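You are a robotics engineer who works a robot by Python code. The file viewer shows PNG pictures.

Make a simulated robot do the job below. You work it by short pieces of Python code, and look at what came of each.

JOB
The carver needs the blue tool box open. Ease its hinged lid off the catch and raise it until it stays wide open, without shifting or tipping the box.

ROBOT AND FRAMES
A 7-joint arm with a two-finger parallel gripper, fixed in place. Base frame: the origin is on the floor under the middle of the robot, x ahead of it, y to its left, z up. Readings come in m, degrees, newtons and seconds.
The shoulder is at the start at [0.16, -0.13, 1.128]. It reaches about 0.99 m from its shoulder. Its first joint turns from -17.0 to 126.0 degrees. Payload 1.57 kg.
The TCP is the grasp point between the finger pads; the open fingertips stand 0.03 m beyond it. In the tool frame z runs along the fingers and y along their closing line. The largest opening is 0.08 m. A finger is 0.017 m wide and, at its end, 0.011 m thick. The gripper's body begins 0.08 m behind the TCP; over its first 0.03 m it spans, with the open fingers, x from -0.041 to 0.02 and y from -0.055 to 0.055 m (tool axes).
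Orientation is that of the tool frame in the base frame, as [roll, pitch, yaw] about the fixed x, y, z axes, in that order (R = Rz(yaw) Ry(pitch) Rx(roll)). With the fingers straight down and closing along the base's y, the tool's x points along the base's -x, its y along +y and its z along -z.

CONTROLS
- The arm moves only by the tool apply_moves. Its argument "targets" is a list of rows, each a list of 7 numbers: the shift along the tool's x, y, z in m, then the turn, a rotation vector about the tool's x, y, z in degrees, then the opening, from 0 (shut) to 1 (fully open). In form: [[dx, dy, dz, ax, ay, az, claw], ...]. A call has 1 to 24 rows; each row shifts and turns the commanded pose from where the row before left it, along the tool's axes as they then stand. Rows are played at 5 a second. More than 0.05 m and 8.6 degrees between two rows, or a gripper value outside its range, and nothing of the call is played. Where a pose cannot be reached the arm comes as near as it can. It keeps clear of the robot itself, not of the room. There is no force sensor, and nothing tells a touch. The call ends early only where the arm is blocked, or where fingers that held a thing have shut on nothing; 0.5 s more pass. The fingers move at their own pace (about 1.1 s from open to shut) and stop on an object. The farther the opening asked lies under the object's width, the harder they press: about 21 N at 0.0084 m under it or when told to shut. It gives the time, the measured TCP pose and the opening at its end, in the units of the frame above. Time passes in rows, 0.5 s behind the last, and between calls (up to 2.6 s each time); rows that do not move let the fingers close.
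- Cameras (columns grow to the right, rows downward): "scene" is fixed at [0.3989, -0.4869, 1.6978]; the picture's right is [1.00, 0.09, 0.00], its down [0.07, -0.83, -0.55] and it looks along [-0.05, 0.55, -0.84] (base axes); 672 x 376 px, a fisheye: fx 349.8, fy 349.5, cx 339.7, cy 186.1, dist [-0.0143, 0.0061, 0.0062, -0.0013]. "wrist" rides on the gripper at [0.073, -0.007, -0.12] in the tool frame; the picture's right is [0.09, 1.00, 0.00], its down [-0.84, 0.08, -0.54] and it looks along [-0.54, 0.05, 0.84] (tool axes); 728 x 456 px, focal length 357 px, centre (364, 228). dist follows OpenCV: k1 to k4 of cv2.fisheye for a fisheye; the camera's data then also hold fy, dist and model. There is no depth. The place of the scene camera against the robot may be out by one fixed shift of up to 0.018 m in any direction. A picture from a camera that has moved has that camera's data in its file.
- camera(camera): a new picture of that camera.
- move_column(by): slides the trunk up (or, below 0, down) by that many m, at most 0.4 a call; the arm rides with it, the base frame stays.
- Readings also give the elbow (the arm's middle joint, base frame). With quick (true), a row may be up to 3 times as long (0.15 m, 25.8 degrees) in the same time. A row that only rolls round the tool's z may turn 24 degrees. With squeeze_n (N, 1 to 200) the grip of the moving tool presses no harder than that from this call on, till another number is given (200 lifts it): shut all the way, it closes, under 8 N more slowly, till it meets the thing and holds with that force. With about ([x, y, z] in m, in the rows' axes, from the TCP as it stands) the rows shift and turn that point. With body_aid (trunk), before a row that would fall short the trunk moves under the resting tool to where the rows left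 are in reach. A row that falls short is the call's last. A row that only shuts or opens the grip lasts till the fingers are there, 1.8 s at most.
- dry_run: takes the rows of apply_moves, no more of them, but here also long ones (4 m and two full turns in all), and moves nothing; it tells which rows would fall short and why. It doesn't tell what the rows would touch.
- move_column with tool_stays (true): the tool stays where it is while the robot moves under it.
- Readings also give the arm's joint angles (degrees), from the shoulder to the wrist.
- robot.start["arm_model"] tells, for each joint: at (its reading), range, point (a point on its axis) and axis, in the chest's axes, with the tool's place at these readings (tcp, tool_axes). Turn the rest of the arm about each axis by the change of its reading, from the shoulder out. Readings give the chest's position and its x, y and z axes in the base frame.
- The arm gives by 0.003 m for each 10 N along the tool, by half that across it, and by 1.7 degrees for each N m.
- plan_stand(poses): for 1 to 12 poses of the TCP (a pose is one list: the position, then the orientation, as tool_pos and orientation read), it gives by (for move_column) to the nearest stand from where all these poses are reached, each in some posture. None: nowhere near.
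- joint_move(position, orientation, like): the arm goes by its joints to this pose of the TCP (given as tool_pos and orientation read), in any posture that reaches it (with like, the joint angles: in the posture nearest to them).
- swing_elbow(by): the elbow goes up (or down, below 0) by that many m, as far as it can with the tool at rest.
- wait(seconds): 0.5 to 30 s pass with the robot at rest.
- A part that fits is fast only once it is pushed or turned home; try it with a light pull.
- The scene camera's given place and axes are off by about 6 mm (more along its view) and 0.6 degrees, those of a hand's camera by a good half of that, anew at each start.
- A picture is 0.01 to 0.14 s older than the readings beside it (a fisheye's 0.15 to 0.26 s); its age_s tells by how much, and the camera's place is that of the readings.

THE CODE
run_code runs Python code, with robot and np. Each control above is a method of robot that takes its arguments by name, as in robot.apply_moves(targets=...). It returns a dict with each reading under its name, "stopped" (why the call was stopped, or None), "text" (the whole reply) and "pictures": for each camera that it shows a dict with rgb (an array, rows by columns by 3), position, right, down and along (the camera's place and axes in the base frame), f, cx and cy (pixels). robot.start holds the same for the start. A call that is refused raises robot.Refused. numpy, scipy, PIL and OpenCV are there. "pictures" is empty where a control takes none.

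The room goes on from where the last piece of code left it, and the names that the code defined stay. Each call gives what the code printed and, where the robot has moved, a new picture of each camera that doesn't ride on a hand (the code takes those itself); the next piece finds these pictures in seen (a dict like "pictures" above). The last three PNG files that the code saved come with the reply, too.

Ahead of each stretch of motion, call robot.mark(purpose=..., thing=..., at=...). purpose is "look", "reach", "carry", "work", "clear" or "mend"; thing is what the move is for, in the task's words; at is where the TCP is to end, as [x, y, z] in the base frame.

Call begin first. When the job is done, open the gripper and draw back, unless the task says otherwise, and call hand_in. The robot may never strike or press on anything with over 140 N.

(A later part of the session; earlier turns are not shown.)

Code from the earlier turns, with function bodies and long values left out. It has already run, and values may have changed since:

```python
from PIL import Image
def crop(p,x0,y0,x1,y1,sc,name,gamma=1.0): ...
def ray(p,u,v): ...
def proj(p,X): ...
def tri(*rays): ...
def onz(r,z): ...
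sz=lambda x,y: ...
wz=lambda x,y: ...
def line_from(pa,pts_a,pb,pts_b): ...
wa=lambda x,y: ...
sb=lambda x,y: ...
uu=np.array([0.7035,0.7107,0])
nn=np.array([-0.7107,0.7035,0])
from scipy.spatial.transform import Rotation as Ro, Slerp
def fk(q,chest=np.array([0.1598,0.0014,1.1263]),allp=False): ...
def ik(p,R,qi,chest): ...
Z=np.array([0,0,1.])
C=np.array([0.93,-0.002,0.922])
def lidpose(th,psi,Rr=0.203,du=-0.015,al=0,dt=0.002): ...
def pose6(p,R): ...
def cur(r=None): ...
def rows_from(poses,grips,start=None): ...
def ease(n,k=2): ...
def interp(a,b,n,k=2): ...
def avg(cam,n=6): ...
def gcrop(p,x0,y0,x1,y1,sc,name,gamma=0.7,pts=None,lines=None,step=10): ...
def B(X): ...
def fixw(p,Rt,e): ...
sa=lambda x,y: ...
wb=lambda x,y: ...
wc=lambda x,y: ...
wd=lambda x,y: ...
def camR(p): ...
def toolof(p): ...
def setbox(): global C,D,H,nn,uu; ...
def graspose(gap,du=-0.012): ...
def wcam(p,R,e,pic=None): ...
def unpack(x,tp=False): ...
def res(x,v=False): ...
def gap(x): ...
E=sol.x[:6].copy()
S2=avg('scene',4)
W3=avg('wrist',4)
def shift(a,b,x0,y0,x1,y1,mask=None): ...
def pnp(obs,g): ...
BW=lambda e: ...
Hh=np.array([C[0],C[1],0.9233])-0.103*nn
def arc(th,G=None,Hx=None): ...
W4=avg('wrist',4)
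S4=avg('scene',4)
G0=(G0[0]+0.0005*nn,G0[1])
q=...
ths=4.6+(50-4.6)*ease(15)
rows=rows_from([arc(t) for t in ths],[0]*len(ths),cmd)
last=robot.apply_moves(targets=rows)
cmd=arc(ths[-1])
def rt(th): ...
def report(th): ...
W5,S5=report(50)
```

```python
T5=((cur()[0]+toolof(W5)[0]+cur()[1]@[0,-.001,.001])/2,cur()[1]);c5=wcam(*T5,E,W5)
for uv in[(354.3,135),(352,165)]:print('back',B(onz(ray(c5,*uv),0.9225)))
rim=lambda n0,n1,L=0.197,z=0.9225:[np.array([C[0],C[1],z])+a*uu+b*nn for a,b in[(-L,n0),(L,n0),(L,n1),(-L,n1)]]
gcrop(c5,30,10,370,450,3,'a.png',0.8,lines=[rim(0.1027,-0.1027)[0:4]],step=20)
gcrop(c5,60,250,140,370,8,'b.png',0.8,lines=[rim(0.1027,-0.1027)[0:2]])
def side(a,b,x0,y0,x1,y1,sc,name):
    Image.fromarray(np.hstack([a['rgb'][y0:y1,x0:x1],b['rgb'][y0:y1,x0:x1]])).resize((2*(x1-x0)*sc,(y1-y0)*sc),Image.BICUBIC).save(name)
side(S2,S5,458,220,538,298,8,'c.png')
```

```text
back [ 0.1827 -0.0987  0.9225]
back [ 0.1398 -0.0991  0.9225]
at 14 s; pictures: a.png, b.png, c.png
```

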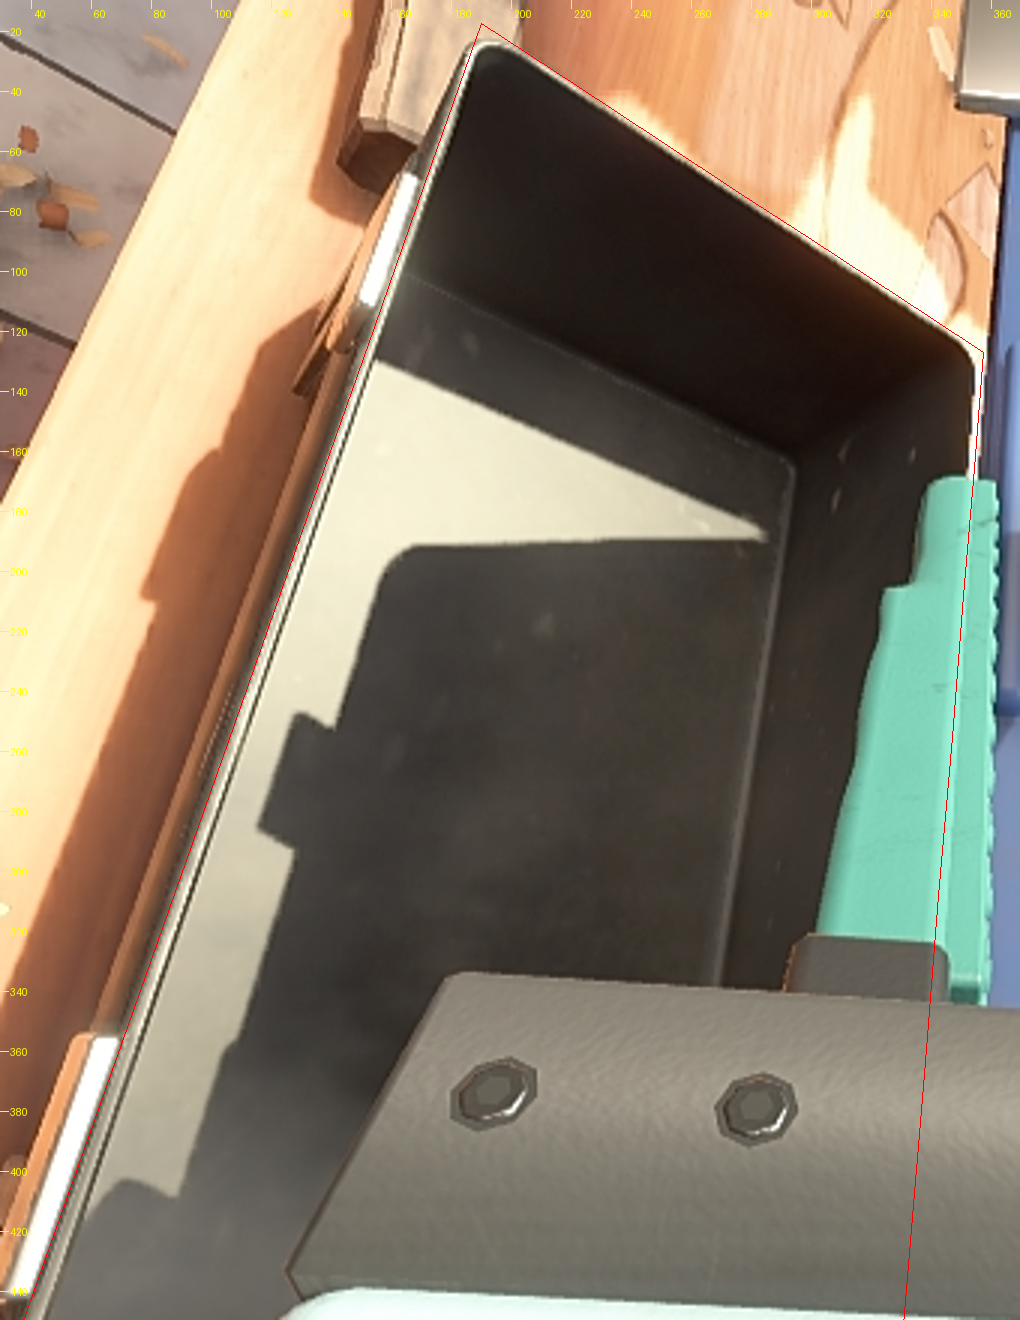

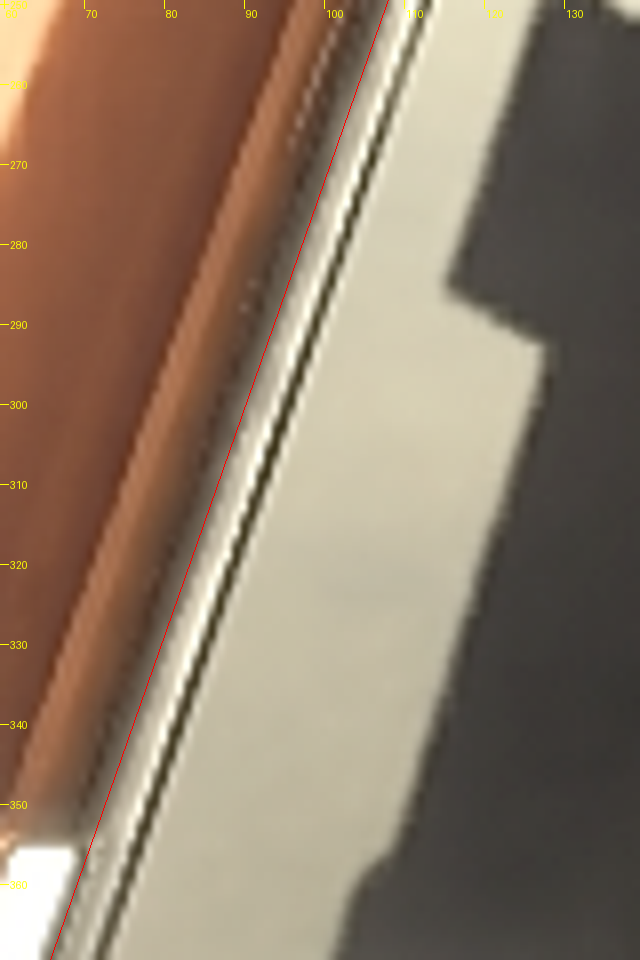

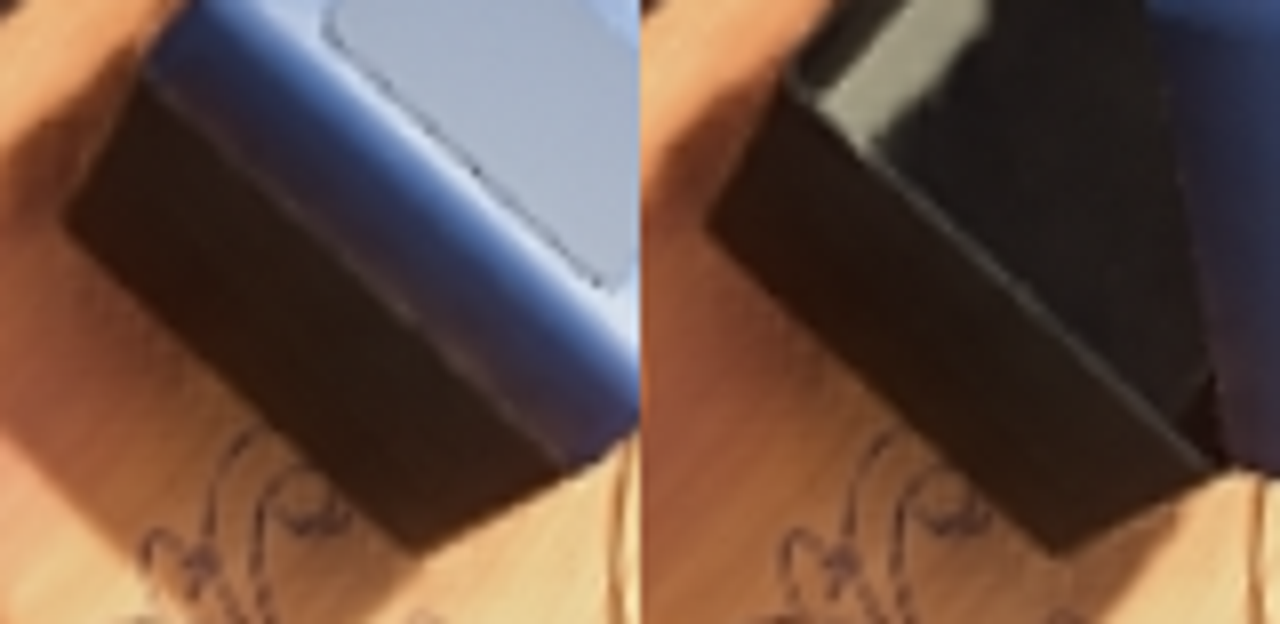

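```python
def arc2(th,dr):
    p,R=arc(th);return p+dr*rt(th)[0],R
ths=50+(88-50)*ease(13)
ps=[arc2(t,np.interp(t,[50,58,88],[0,0.001,0.002])) for t in ths]
rows=rows_from(ps,[0]*len(ths),cmd)
robot.mark(purpose='work',thing="hinged lid of the blue tool box",at=[float(v) for v in ps[-1][0]])
last=robot.apply_moves(targets=rows);print(last['text']);cmd=ps[-1];print(pose6(*cmd))
W6,S6=report(88)
```

```text
time: 16.7
tool_pos: [0.9782, -0.1039, 1.1584]
orientation: [176.6, -55.3, 47.5]
gripper_width: 0.0076
joint angles: [22.2, 53.9, 31.7, 55.7, 26.4, 40.9, 108.5]
elbow: [0.4869, -0.24, 1.3397]
joints allow a turn about the tool's z of: [70.0, -320.0]
trunk travel left (down, up): [-0.703, 0.087]
chest position: [0.16, 0.0009, 1.1263]
chest axes: [[1.0, 0.0, -0.0007], [0.0, 1.0, 0.0], [0.0007, 0.0, 1.0]]
[0.9784620487845369, -0.10287263851750601, 1.1580242917217376, 176.60648836789497, -55.090654933643954, 47.38031996364822]
read dev u,r,t [-0.0009  0.0004  0.0006] rot [0.01 0.11 0.21]
cam dev u,r,t [-0.0011  0.0018  0.0019] rot [-0.01  0.21  0.14]
OpenCV(4.12.0) /io/opencv/modules/video/src/ecc.cpp:589: error: (-7:Iterations do not converge) The algorithm stopped before its convergence. The correlation is going to be minimized. Images may be uncorrelated or non-overlapped in function 'findTransformECC'
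at 17 s; pictures: scene, a.png, b.png, c.png
```

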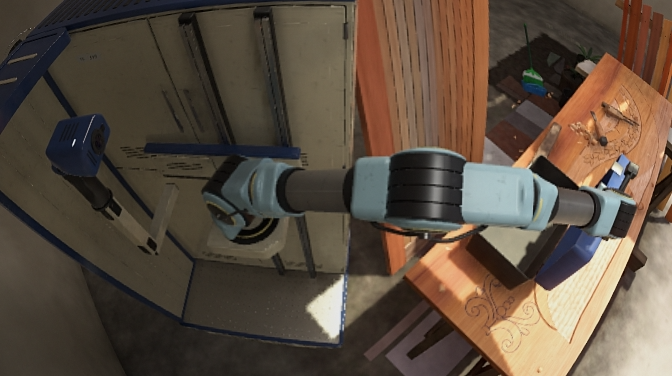

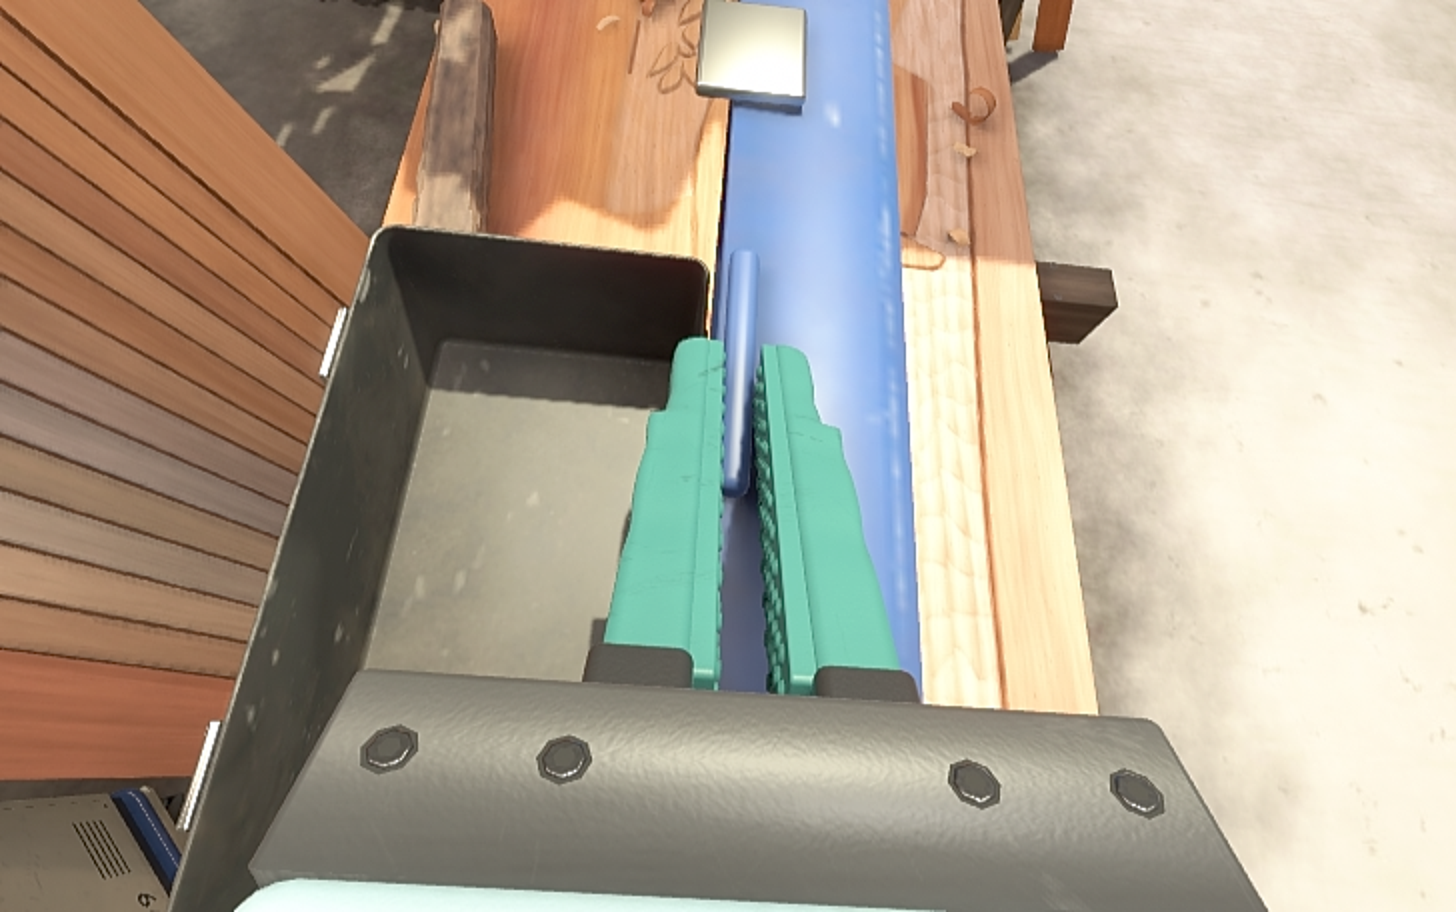

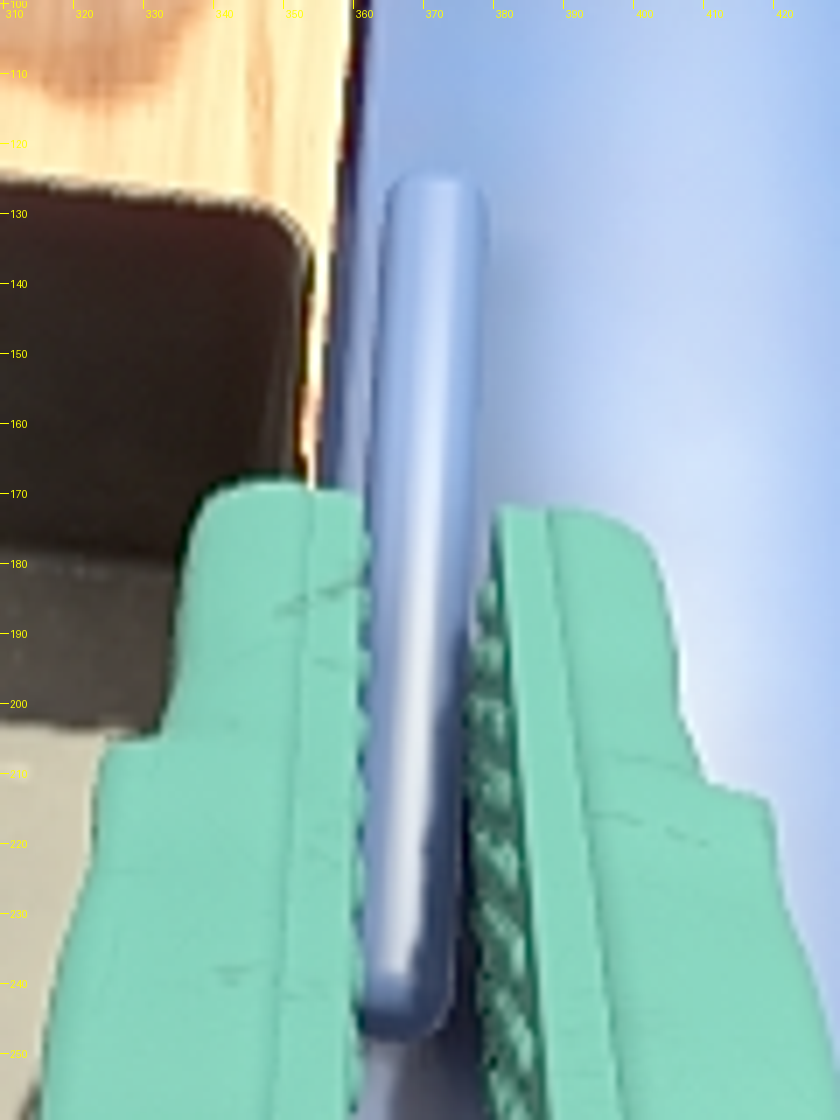

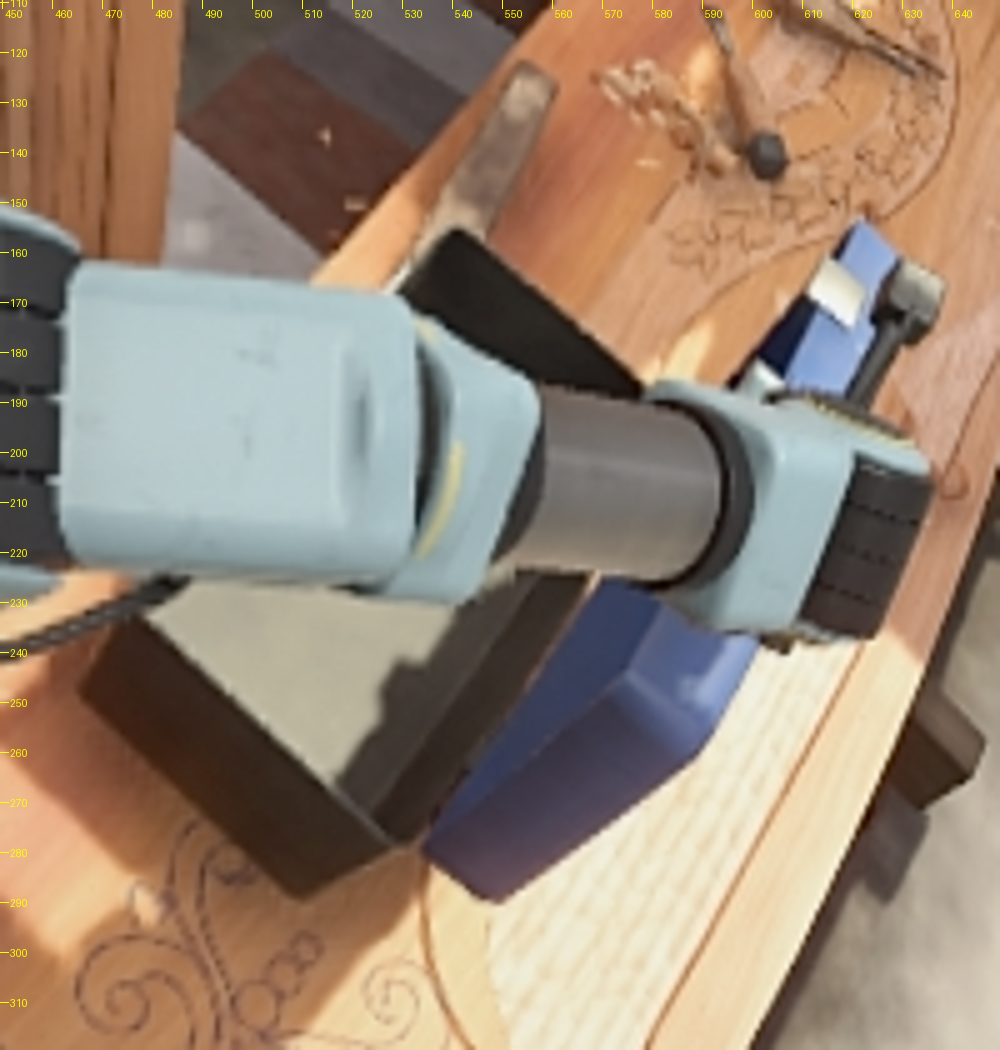

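```python
def side3(L,x0,y0,x1,y1,sc,name):
    ims=[]
    for p in L:
        gcrop(p,x0,y0,x1,y1,sc,'/tmp/t.png',0.9);ims.append(np.array(Image.open('/tmp/t.png')))
    Image.fromarray(np.hstack(ims)).save(name)
side3([W4,W5,W6],342,0,422,66,6,'a.png')
side3([W4,W5,W6],352,114,388,138,13,'b.png')
side3([W4,W5,W6],352,232,388,256,13,'c.png')
print(shift(S2,S6,460,240,476,256),shift(S2,S6,500,283,514,293),shift(S2,S5,500,283,514,293))
```

```text
(array([-0.03,  0.73]), 0.99) (array([0.42, 0.59]), 0.809) (array([0.83, 0.09]), 0.788)
at 17 s; pictures: b.png, t.png, c.png
```

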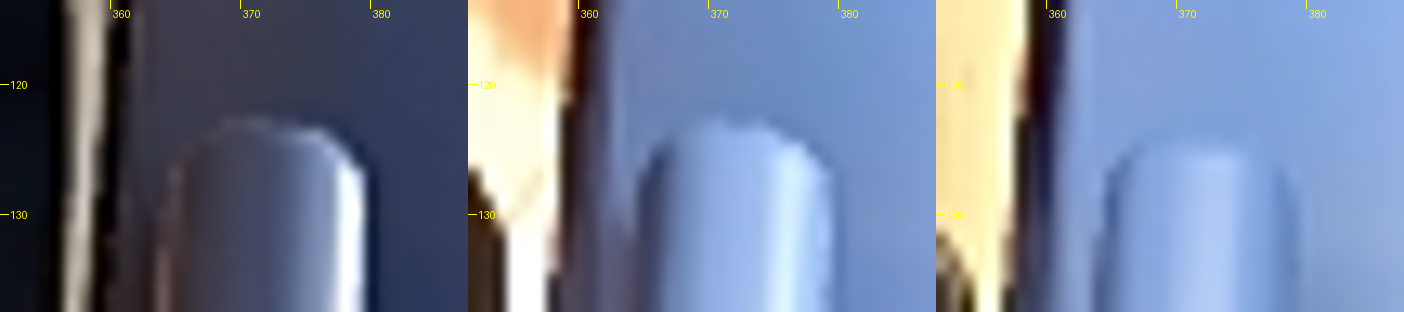

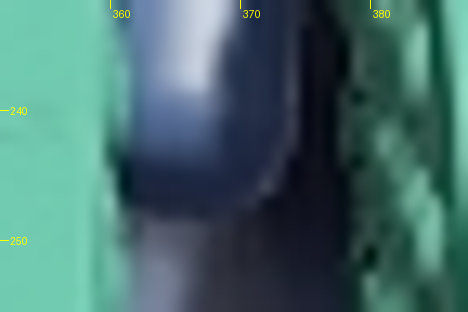

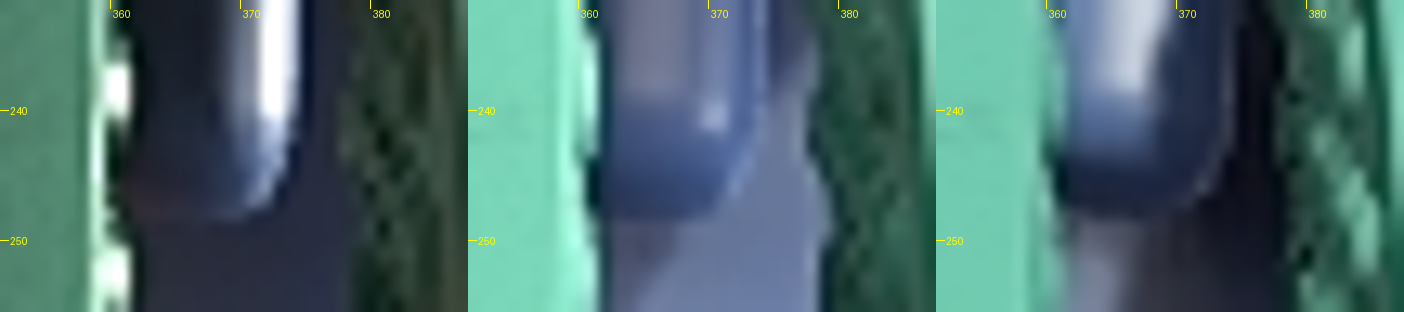

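```python
def fork(th,w,al,dpsi,dr=0,sidey=1):
    p,R=arc2(th,dr);K=p+R@[-.0085,sidey*0.0038,.03]
    t=rt(th)[1]
    R2=Ro.from_rotvec(-uu*np.radians(al)).as_matrix()@Ro.from_rotvec(t*np.radians(dpsi)).as_matrix()@R
    return K-R2@[-.0085,sidey*w/2,.03],R2
sh=np.array([0.1595,-0.1296,1.1267])
for a in[(88,.0076,0,0),(95,.024,3,2),(100,.024,5,4),(105,.024,8,6),(110,.024,12,7),(115,.024,18,7)]:
    p,R=fork(*a);print(a,np.degrees(np.arcsin(R[:,2]@uu)).round(1),np.linalg.norm(p-.225*R[:,2]-sh).round(4))
seq=[(88.6,.0125,0.5,0.1,0.0008),(89.6,.0125,1,.4,0),(91.0,.016,1.5,.8,0),(92.6,.020,2,1.3,0),(94,.024,2.6,1.7,0),(95,.024,3,2,0)]
ps=[fork(*a) for a in seq]
rows=rows_from(ps,[a[1]/0.08 for a in seq],cmd);print(np.array(rows))
robot.mark(purpose='work',thing="hinged lid of the blue tool box",at=[float(v) for v in ps[-1][0]])
last=robot.apply_moves(targets=rows);print(last['text']);cmd=ps[-1];print(pose6(*cmd))
W7,S7=report(95)
```

```text
(88, 0.0076, 0, 0) 55.1 0.7095
(95, 0.024, 3, 2) 57.1 0.7265
(100, 0.024, 5, 4) 59.1 0.7418
(105, 0.024, 8, 6) 61.1 0.7547
(110, 0.024, 12, 7) 62.1 0.7676
(115, 0.024, 18, 7) 62.1 0.7785
[[-0.0011 -0.0002  0.0007  0.0573  0.0998  0.0822  0.1562]
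 [-0.001   0.0038  0.0005  0.2846  0.2992  0.4117  0.1562]
 [-0.0004  0.0037  0.0001  0.5074  0.3985  0.7441  0.2   ]
 [-0.0005  0.0043  0.0001  0.6131  0.4982  0.9143  0.25  ]
 [-0.0005  0.0034  0.0001  0.4407  0.3987  0.6685  0.3   ]
 [-0.0004  0.0039  0.0001  0.3275  0.299   0.5033  0.3   ]]
time: 18.4
tool_pos: [0.9916, -0.1178, 1.155]
orientation: [-176.0, -56.9, 41.2]
gripper_width: 0.0247
joint angles: [22.0, 58.2, 31.7, 48.2, 27.3, 46.3, 110.6]
elbow: [0.5024, -0.246, 1.3121]
joints allow a turn about the tool's z of: [70.0, -320.0]
trunk travel left (down, up): [-0.703, 0.087]
chest position: [0.1604, -0.0002, 1.1269]
chest axes: [[1.0, 0.0, -0.0007], [0.0, 1.0, 0.0001], [0.0007, -0.0001, 1.0]]
[0.9912083406656463, -0.11691832191261989, 1.153920631305814, -176.20451768693854, -57.0739029672387, 41.411277960400156]
read dev u,r,t [-0.0003  0.0012  0.0008] rot [ 0.12 -0.05 -0.16]
cam dev u,r,t [-0.0017  0.0017  0.0009] rot [ 0.12 -0.06 -0.19]
OpenCV(4.12.0) /io/opencv/modules/video/src/ecc.cpp:589: error: (-7:Iterations do not converge) The algorithm stopped before its convergence. The correlation is going to be minimized. Images may be uncorrelated or non-overlapped in function 'findTransformECC'
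at 18 s; pictures: scene, a.png, b.png, c.png
```

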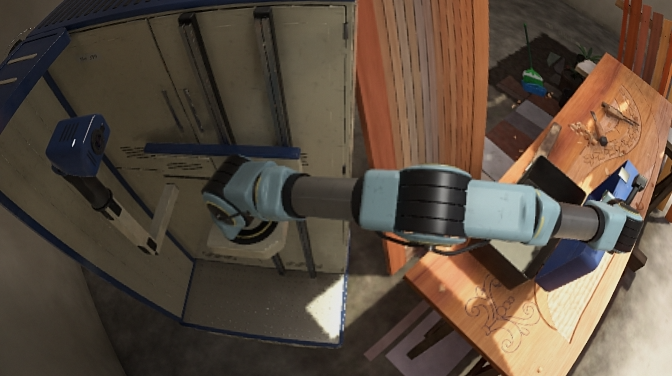

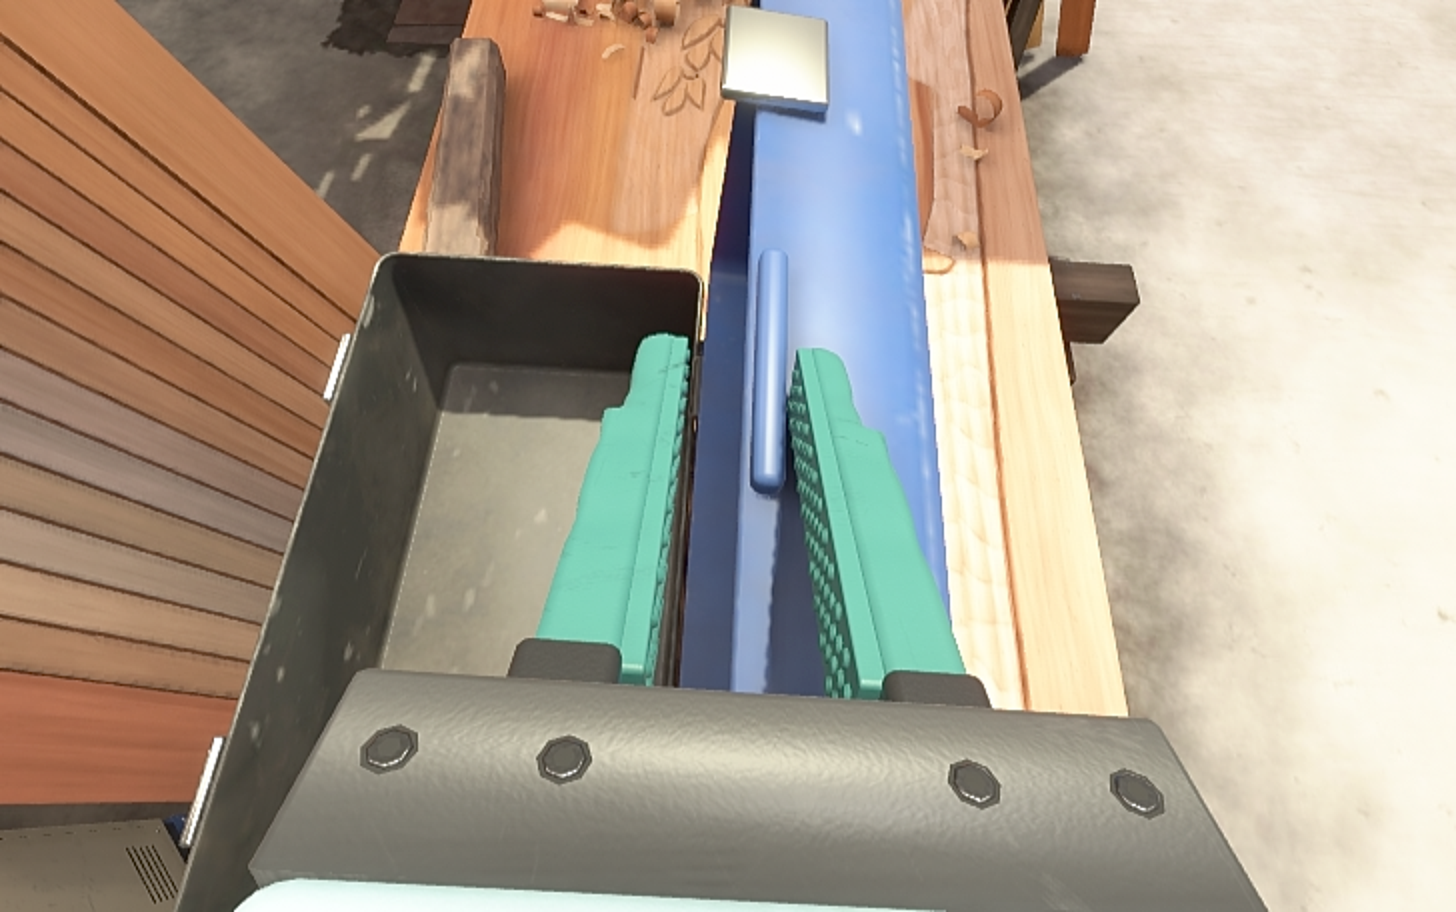

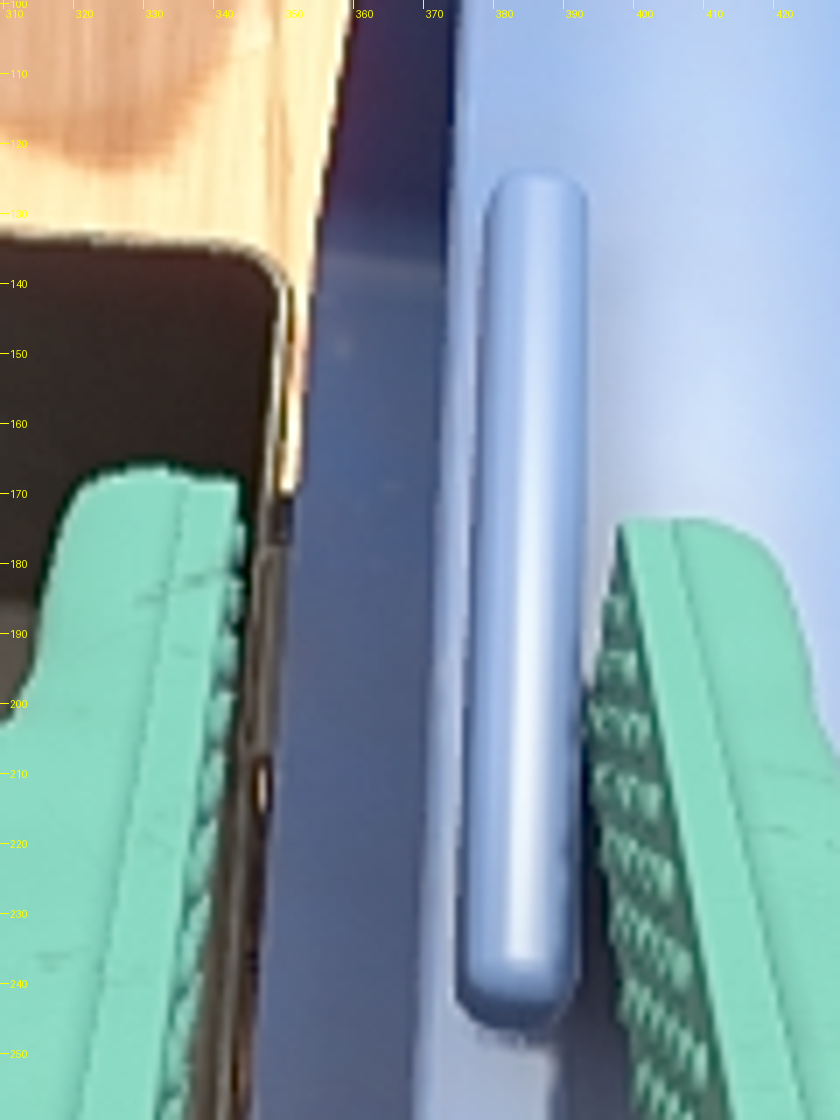

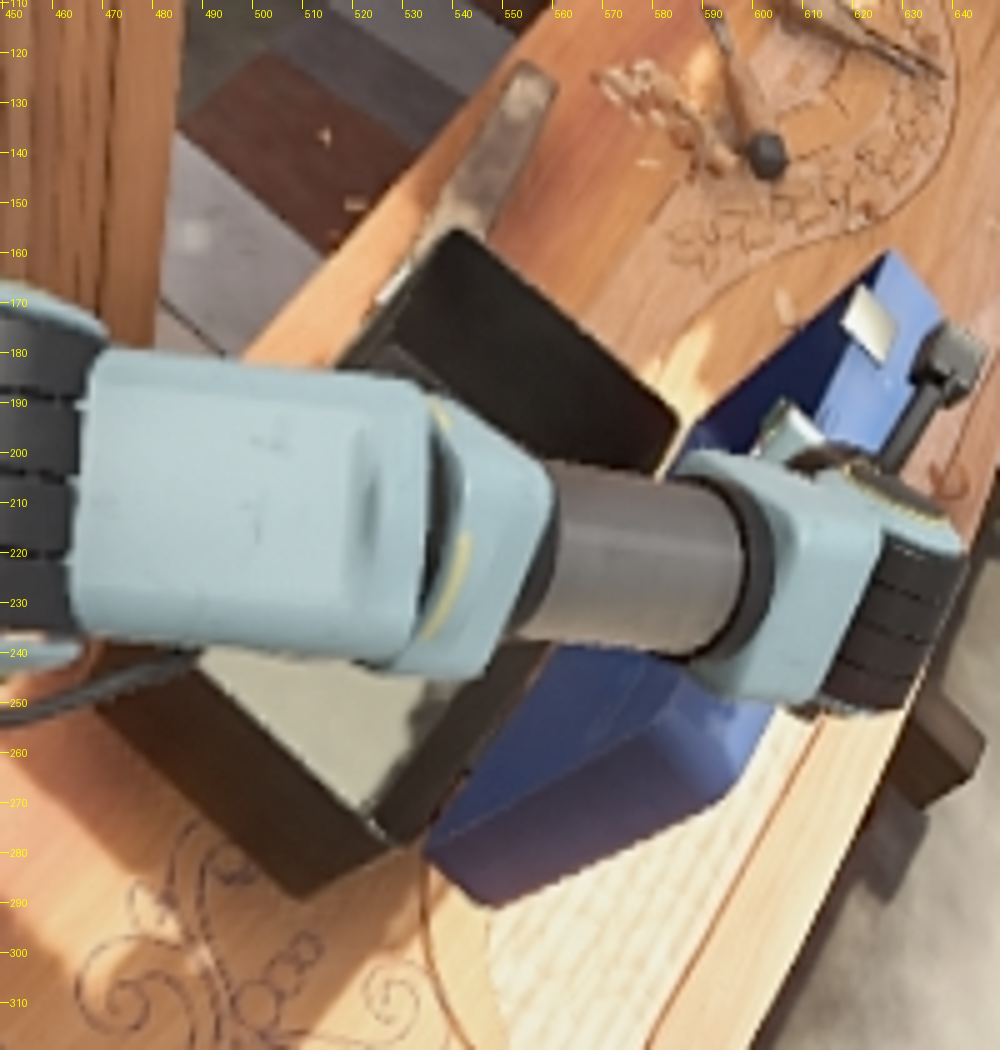

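```python
a0=np.array([95,.024,3,2,0]);a1=np.array([102.5,.046,7,5,-0.0003])
seq=[a0+(a1-a0)*s for s in ease(6,1)]
ps=[fork(*a) for a in seq]
rows=rows_from(ps,[a[1]/0.08 for a in seq],cmd)
d=robot.dry_run(targets=rows)['text'];print(d)
assert 'every row' in d
robot.mark(purpose='work',thing="hinged lid of the blue tool box",at=[float(v) for v in ps[-1][0]])
last=robot.apply_moves(targets=rows);print(last['text']);cmd=ps[-1];print(pose6(*cmd))
W8,S8=report(102.5)
```

```text
every row is in reach
time: 19.8
tool_pos: [1.0022, -0.1323, 1.1496]
orientation: [-169.8, -59.8, 35.7]
gripper_width: 0.0443
joint angles: [22.6, 62.3, 33.3, 42.7, 29.2, 49.2, 110.2]
elbow: [0.5114, -0.2508, 1.2881]
joints allow a turn about the tool's z of: [70.0, -310.0]
trunk travel left (down, up): [-0.703, 0.087]
chest position: [0.1604, -0.0002, 1.1269]
chest axes: [[1.0, 0.0, -0.0007], [0.0, 1.0, 0.0001], [0.0007, -0.0001, 1.0]]
[1.002396013190246, -0.1299064713716504, 1.1487082168340113, -168.9284996157358, -59.658800346954244, 35.01612805724261]
read dev u,r,t [-0.0018  0.0012  0.0013] rot [-0.46 -0.05  0.08]
cam dev u,r,t [-0.0027  0.002   0.0017] rot [-0.41  0.02  0.04]
OpenCV(4.12.0) /io/opencv/modules/video/src/ecc.cpp:589: error: (-7:Iterations do not converge) The algorithm stopped before its convergence. The correlation is going to be minimized. Images may be uncorrelated or non-overlapped in function 'findTransformECC'
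at 20 s; pictures: scene, a.png, b.png, c.png
```

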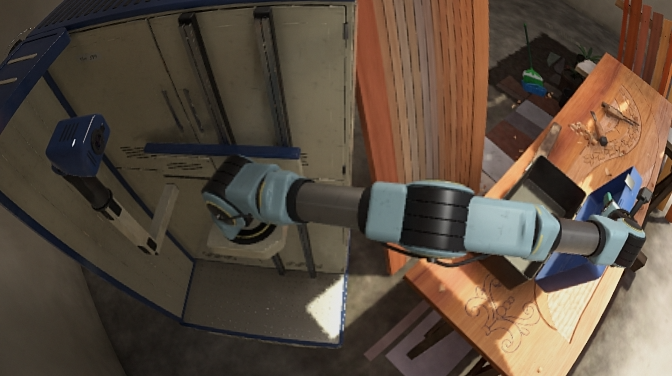

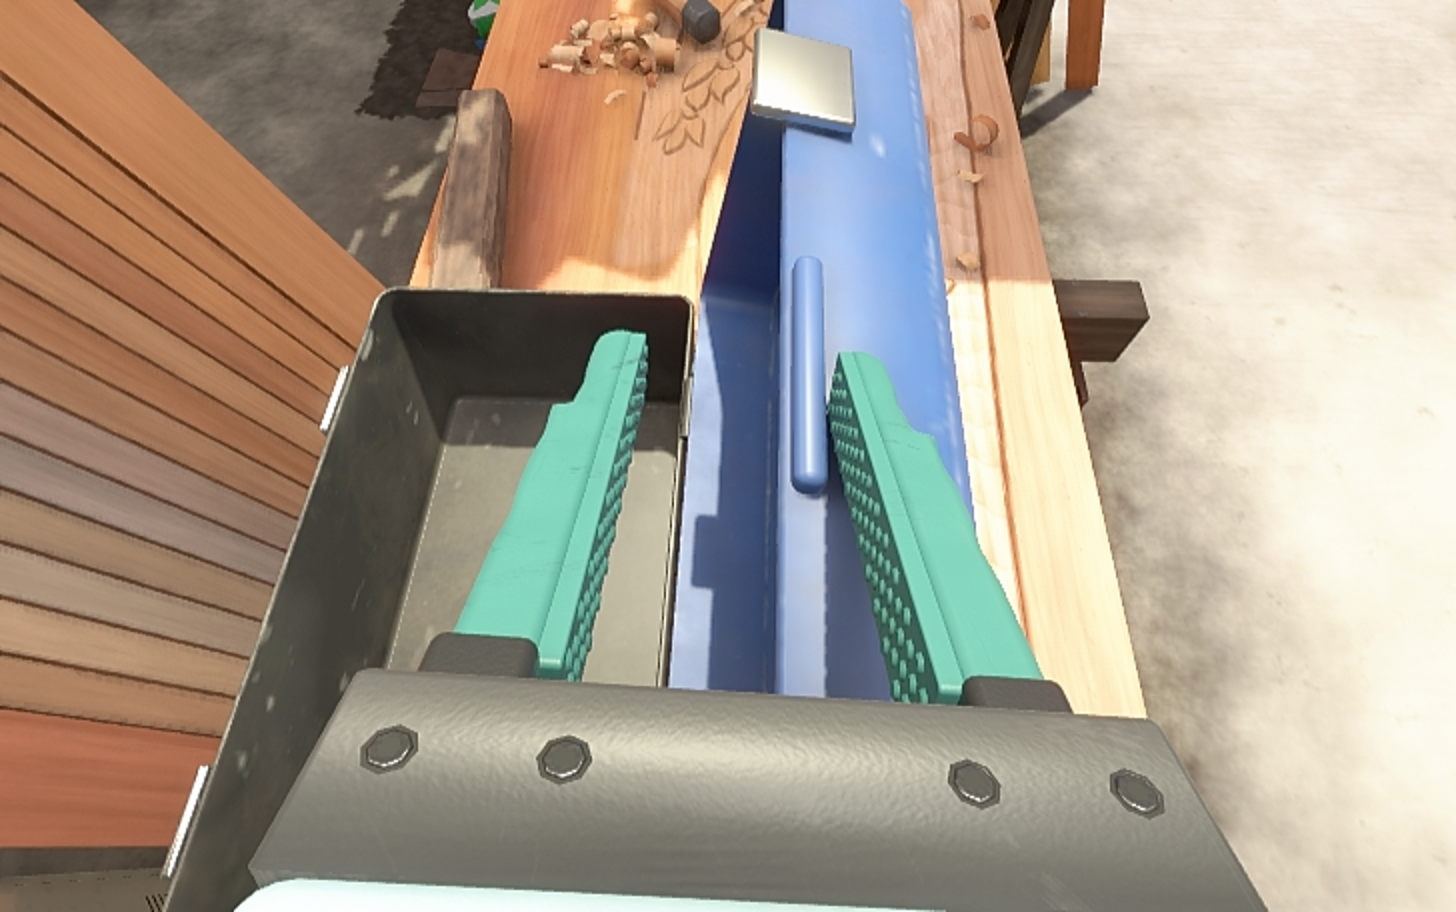

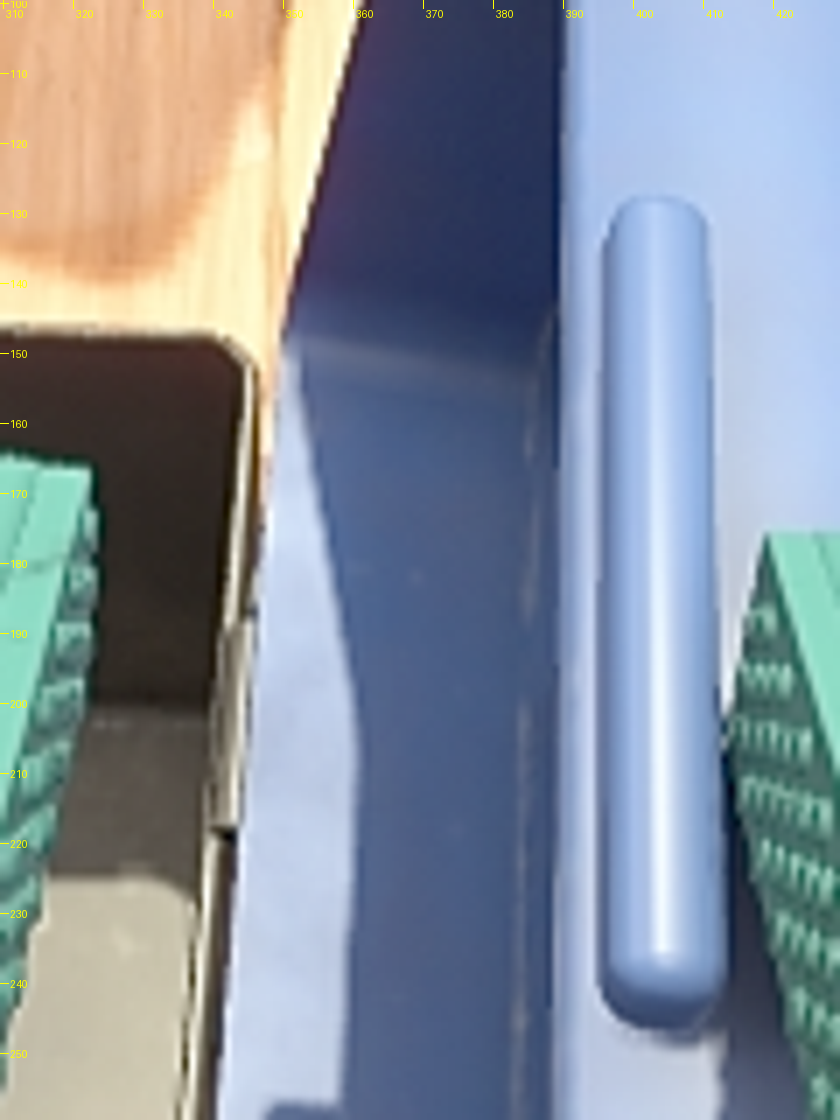

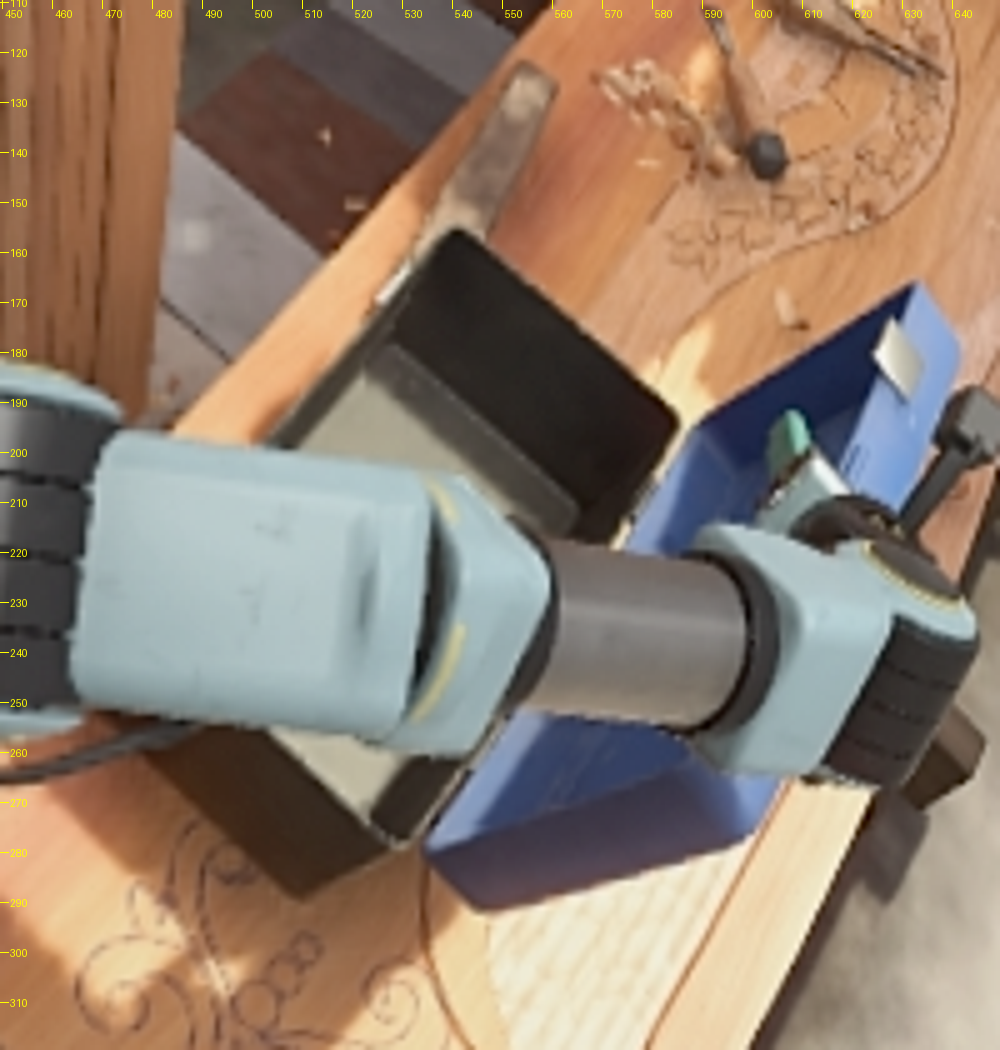

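```python
a0=a1;a1=np.array([111,.078,12,6,-0.0005])
seq=[a0+(a1-a0)*s for s in ease(7,1)]
ps=[fork(*a) for a in seq]
print(np.linalg.norm(ps[-1][0]-.225*ps[-1][1][:,2]-sh))
rows=rows_from(ps,[a[1]/0.08 for a in seq],cmd)
d=robot.dry_run(targets=rows)['text'];print(d)
assert 'every row' in d
robot.mark(purpose='work',thing="hinged lid of the blue tool box",at=[float(v) for v in ps[-1][0]])
last=robot.apply_moves(targets=rows);print(last['text']);cmd=ps[-1];print(pose6(*cmd))
W9,S9=report(111)
gcrop(W9,370,100,490,260,7,'b.png')
```

```text
0.7524807502919618
every row is in reach
time: 21.9
tool_pos: [1.012, -0.1423, 1.1423]
orientation: [-162.6, -60.0, 29.2]
gripper_width: 0.0756
joint angles: [21.2, 66.9, 32.5, 33.7, 29.3, 54.7, 113.6]
elbow: [0.5275, -0.2484, 1.2547]
joints allow a turn about the tool's z of: [60.0, -300.0]
trunk travel left (down, up): [-0.703, 0.087]
chest position: [0.1603, -0.0002, 1.1269]
chest axes: [[1.0, 0.0, -0.0006], [0.0, 1.0, 0.0001], [0.0006, -0.0001, 1.0]]
[1.0124738329888585, -0.14060802301778444, 1.1414866662339285, -161.71280845246463, -59.84769165735518, 28.6543923872529]
read dev u,r,t [-0.0015  0.0011  0.0005] rot [-0.47 -0.2   0.1 ]
cam dev u,r,t [-0.0026  0.0021  0.0005] rot [-0.52 -0.14  0.08]
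OpenCV(4.12.0) /io/opencv/modules/video/src/ecc.cpp:589: error: (-7:Iterations do not converge) The algorithm stopped before its convergence. The correlation is going to be minimized. Images may be uncorrelated or non-overlapped in function 'findTransformECC'
at 22 s; pictures: scene, a.png, c.png, b.png
```

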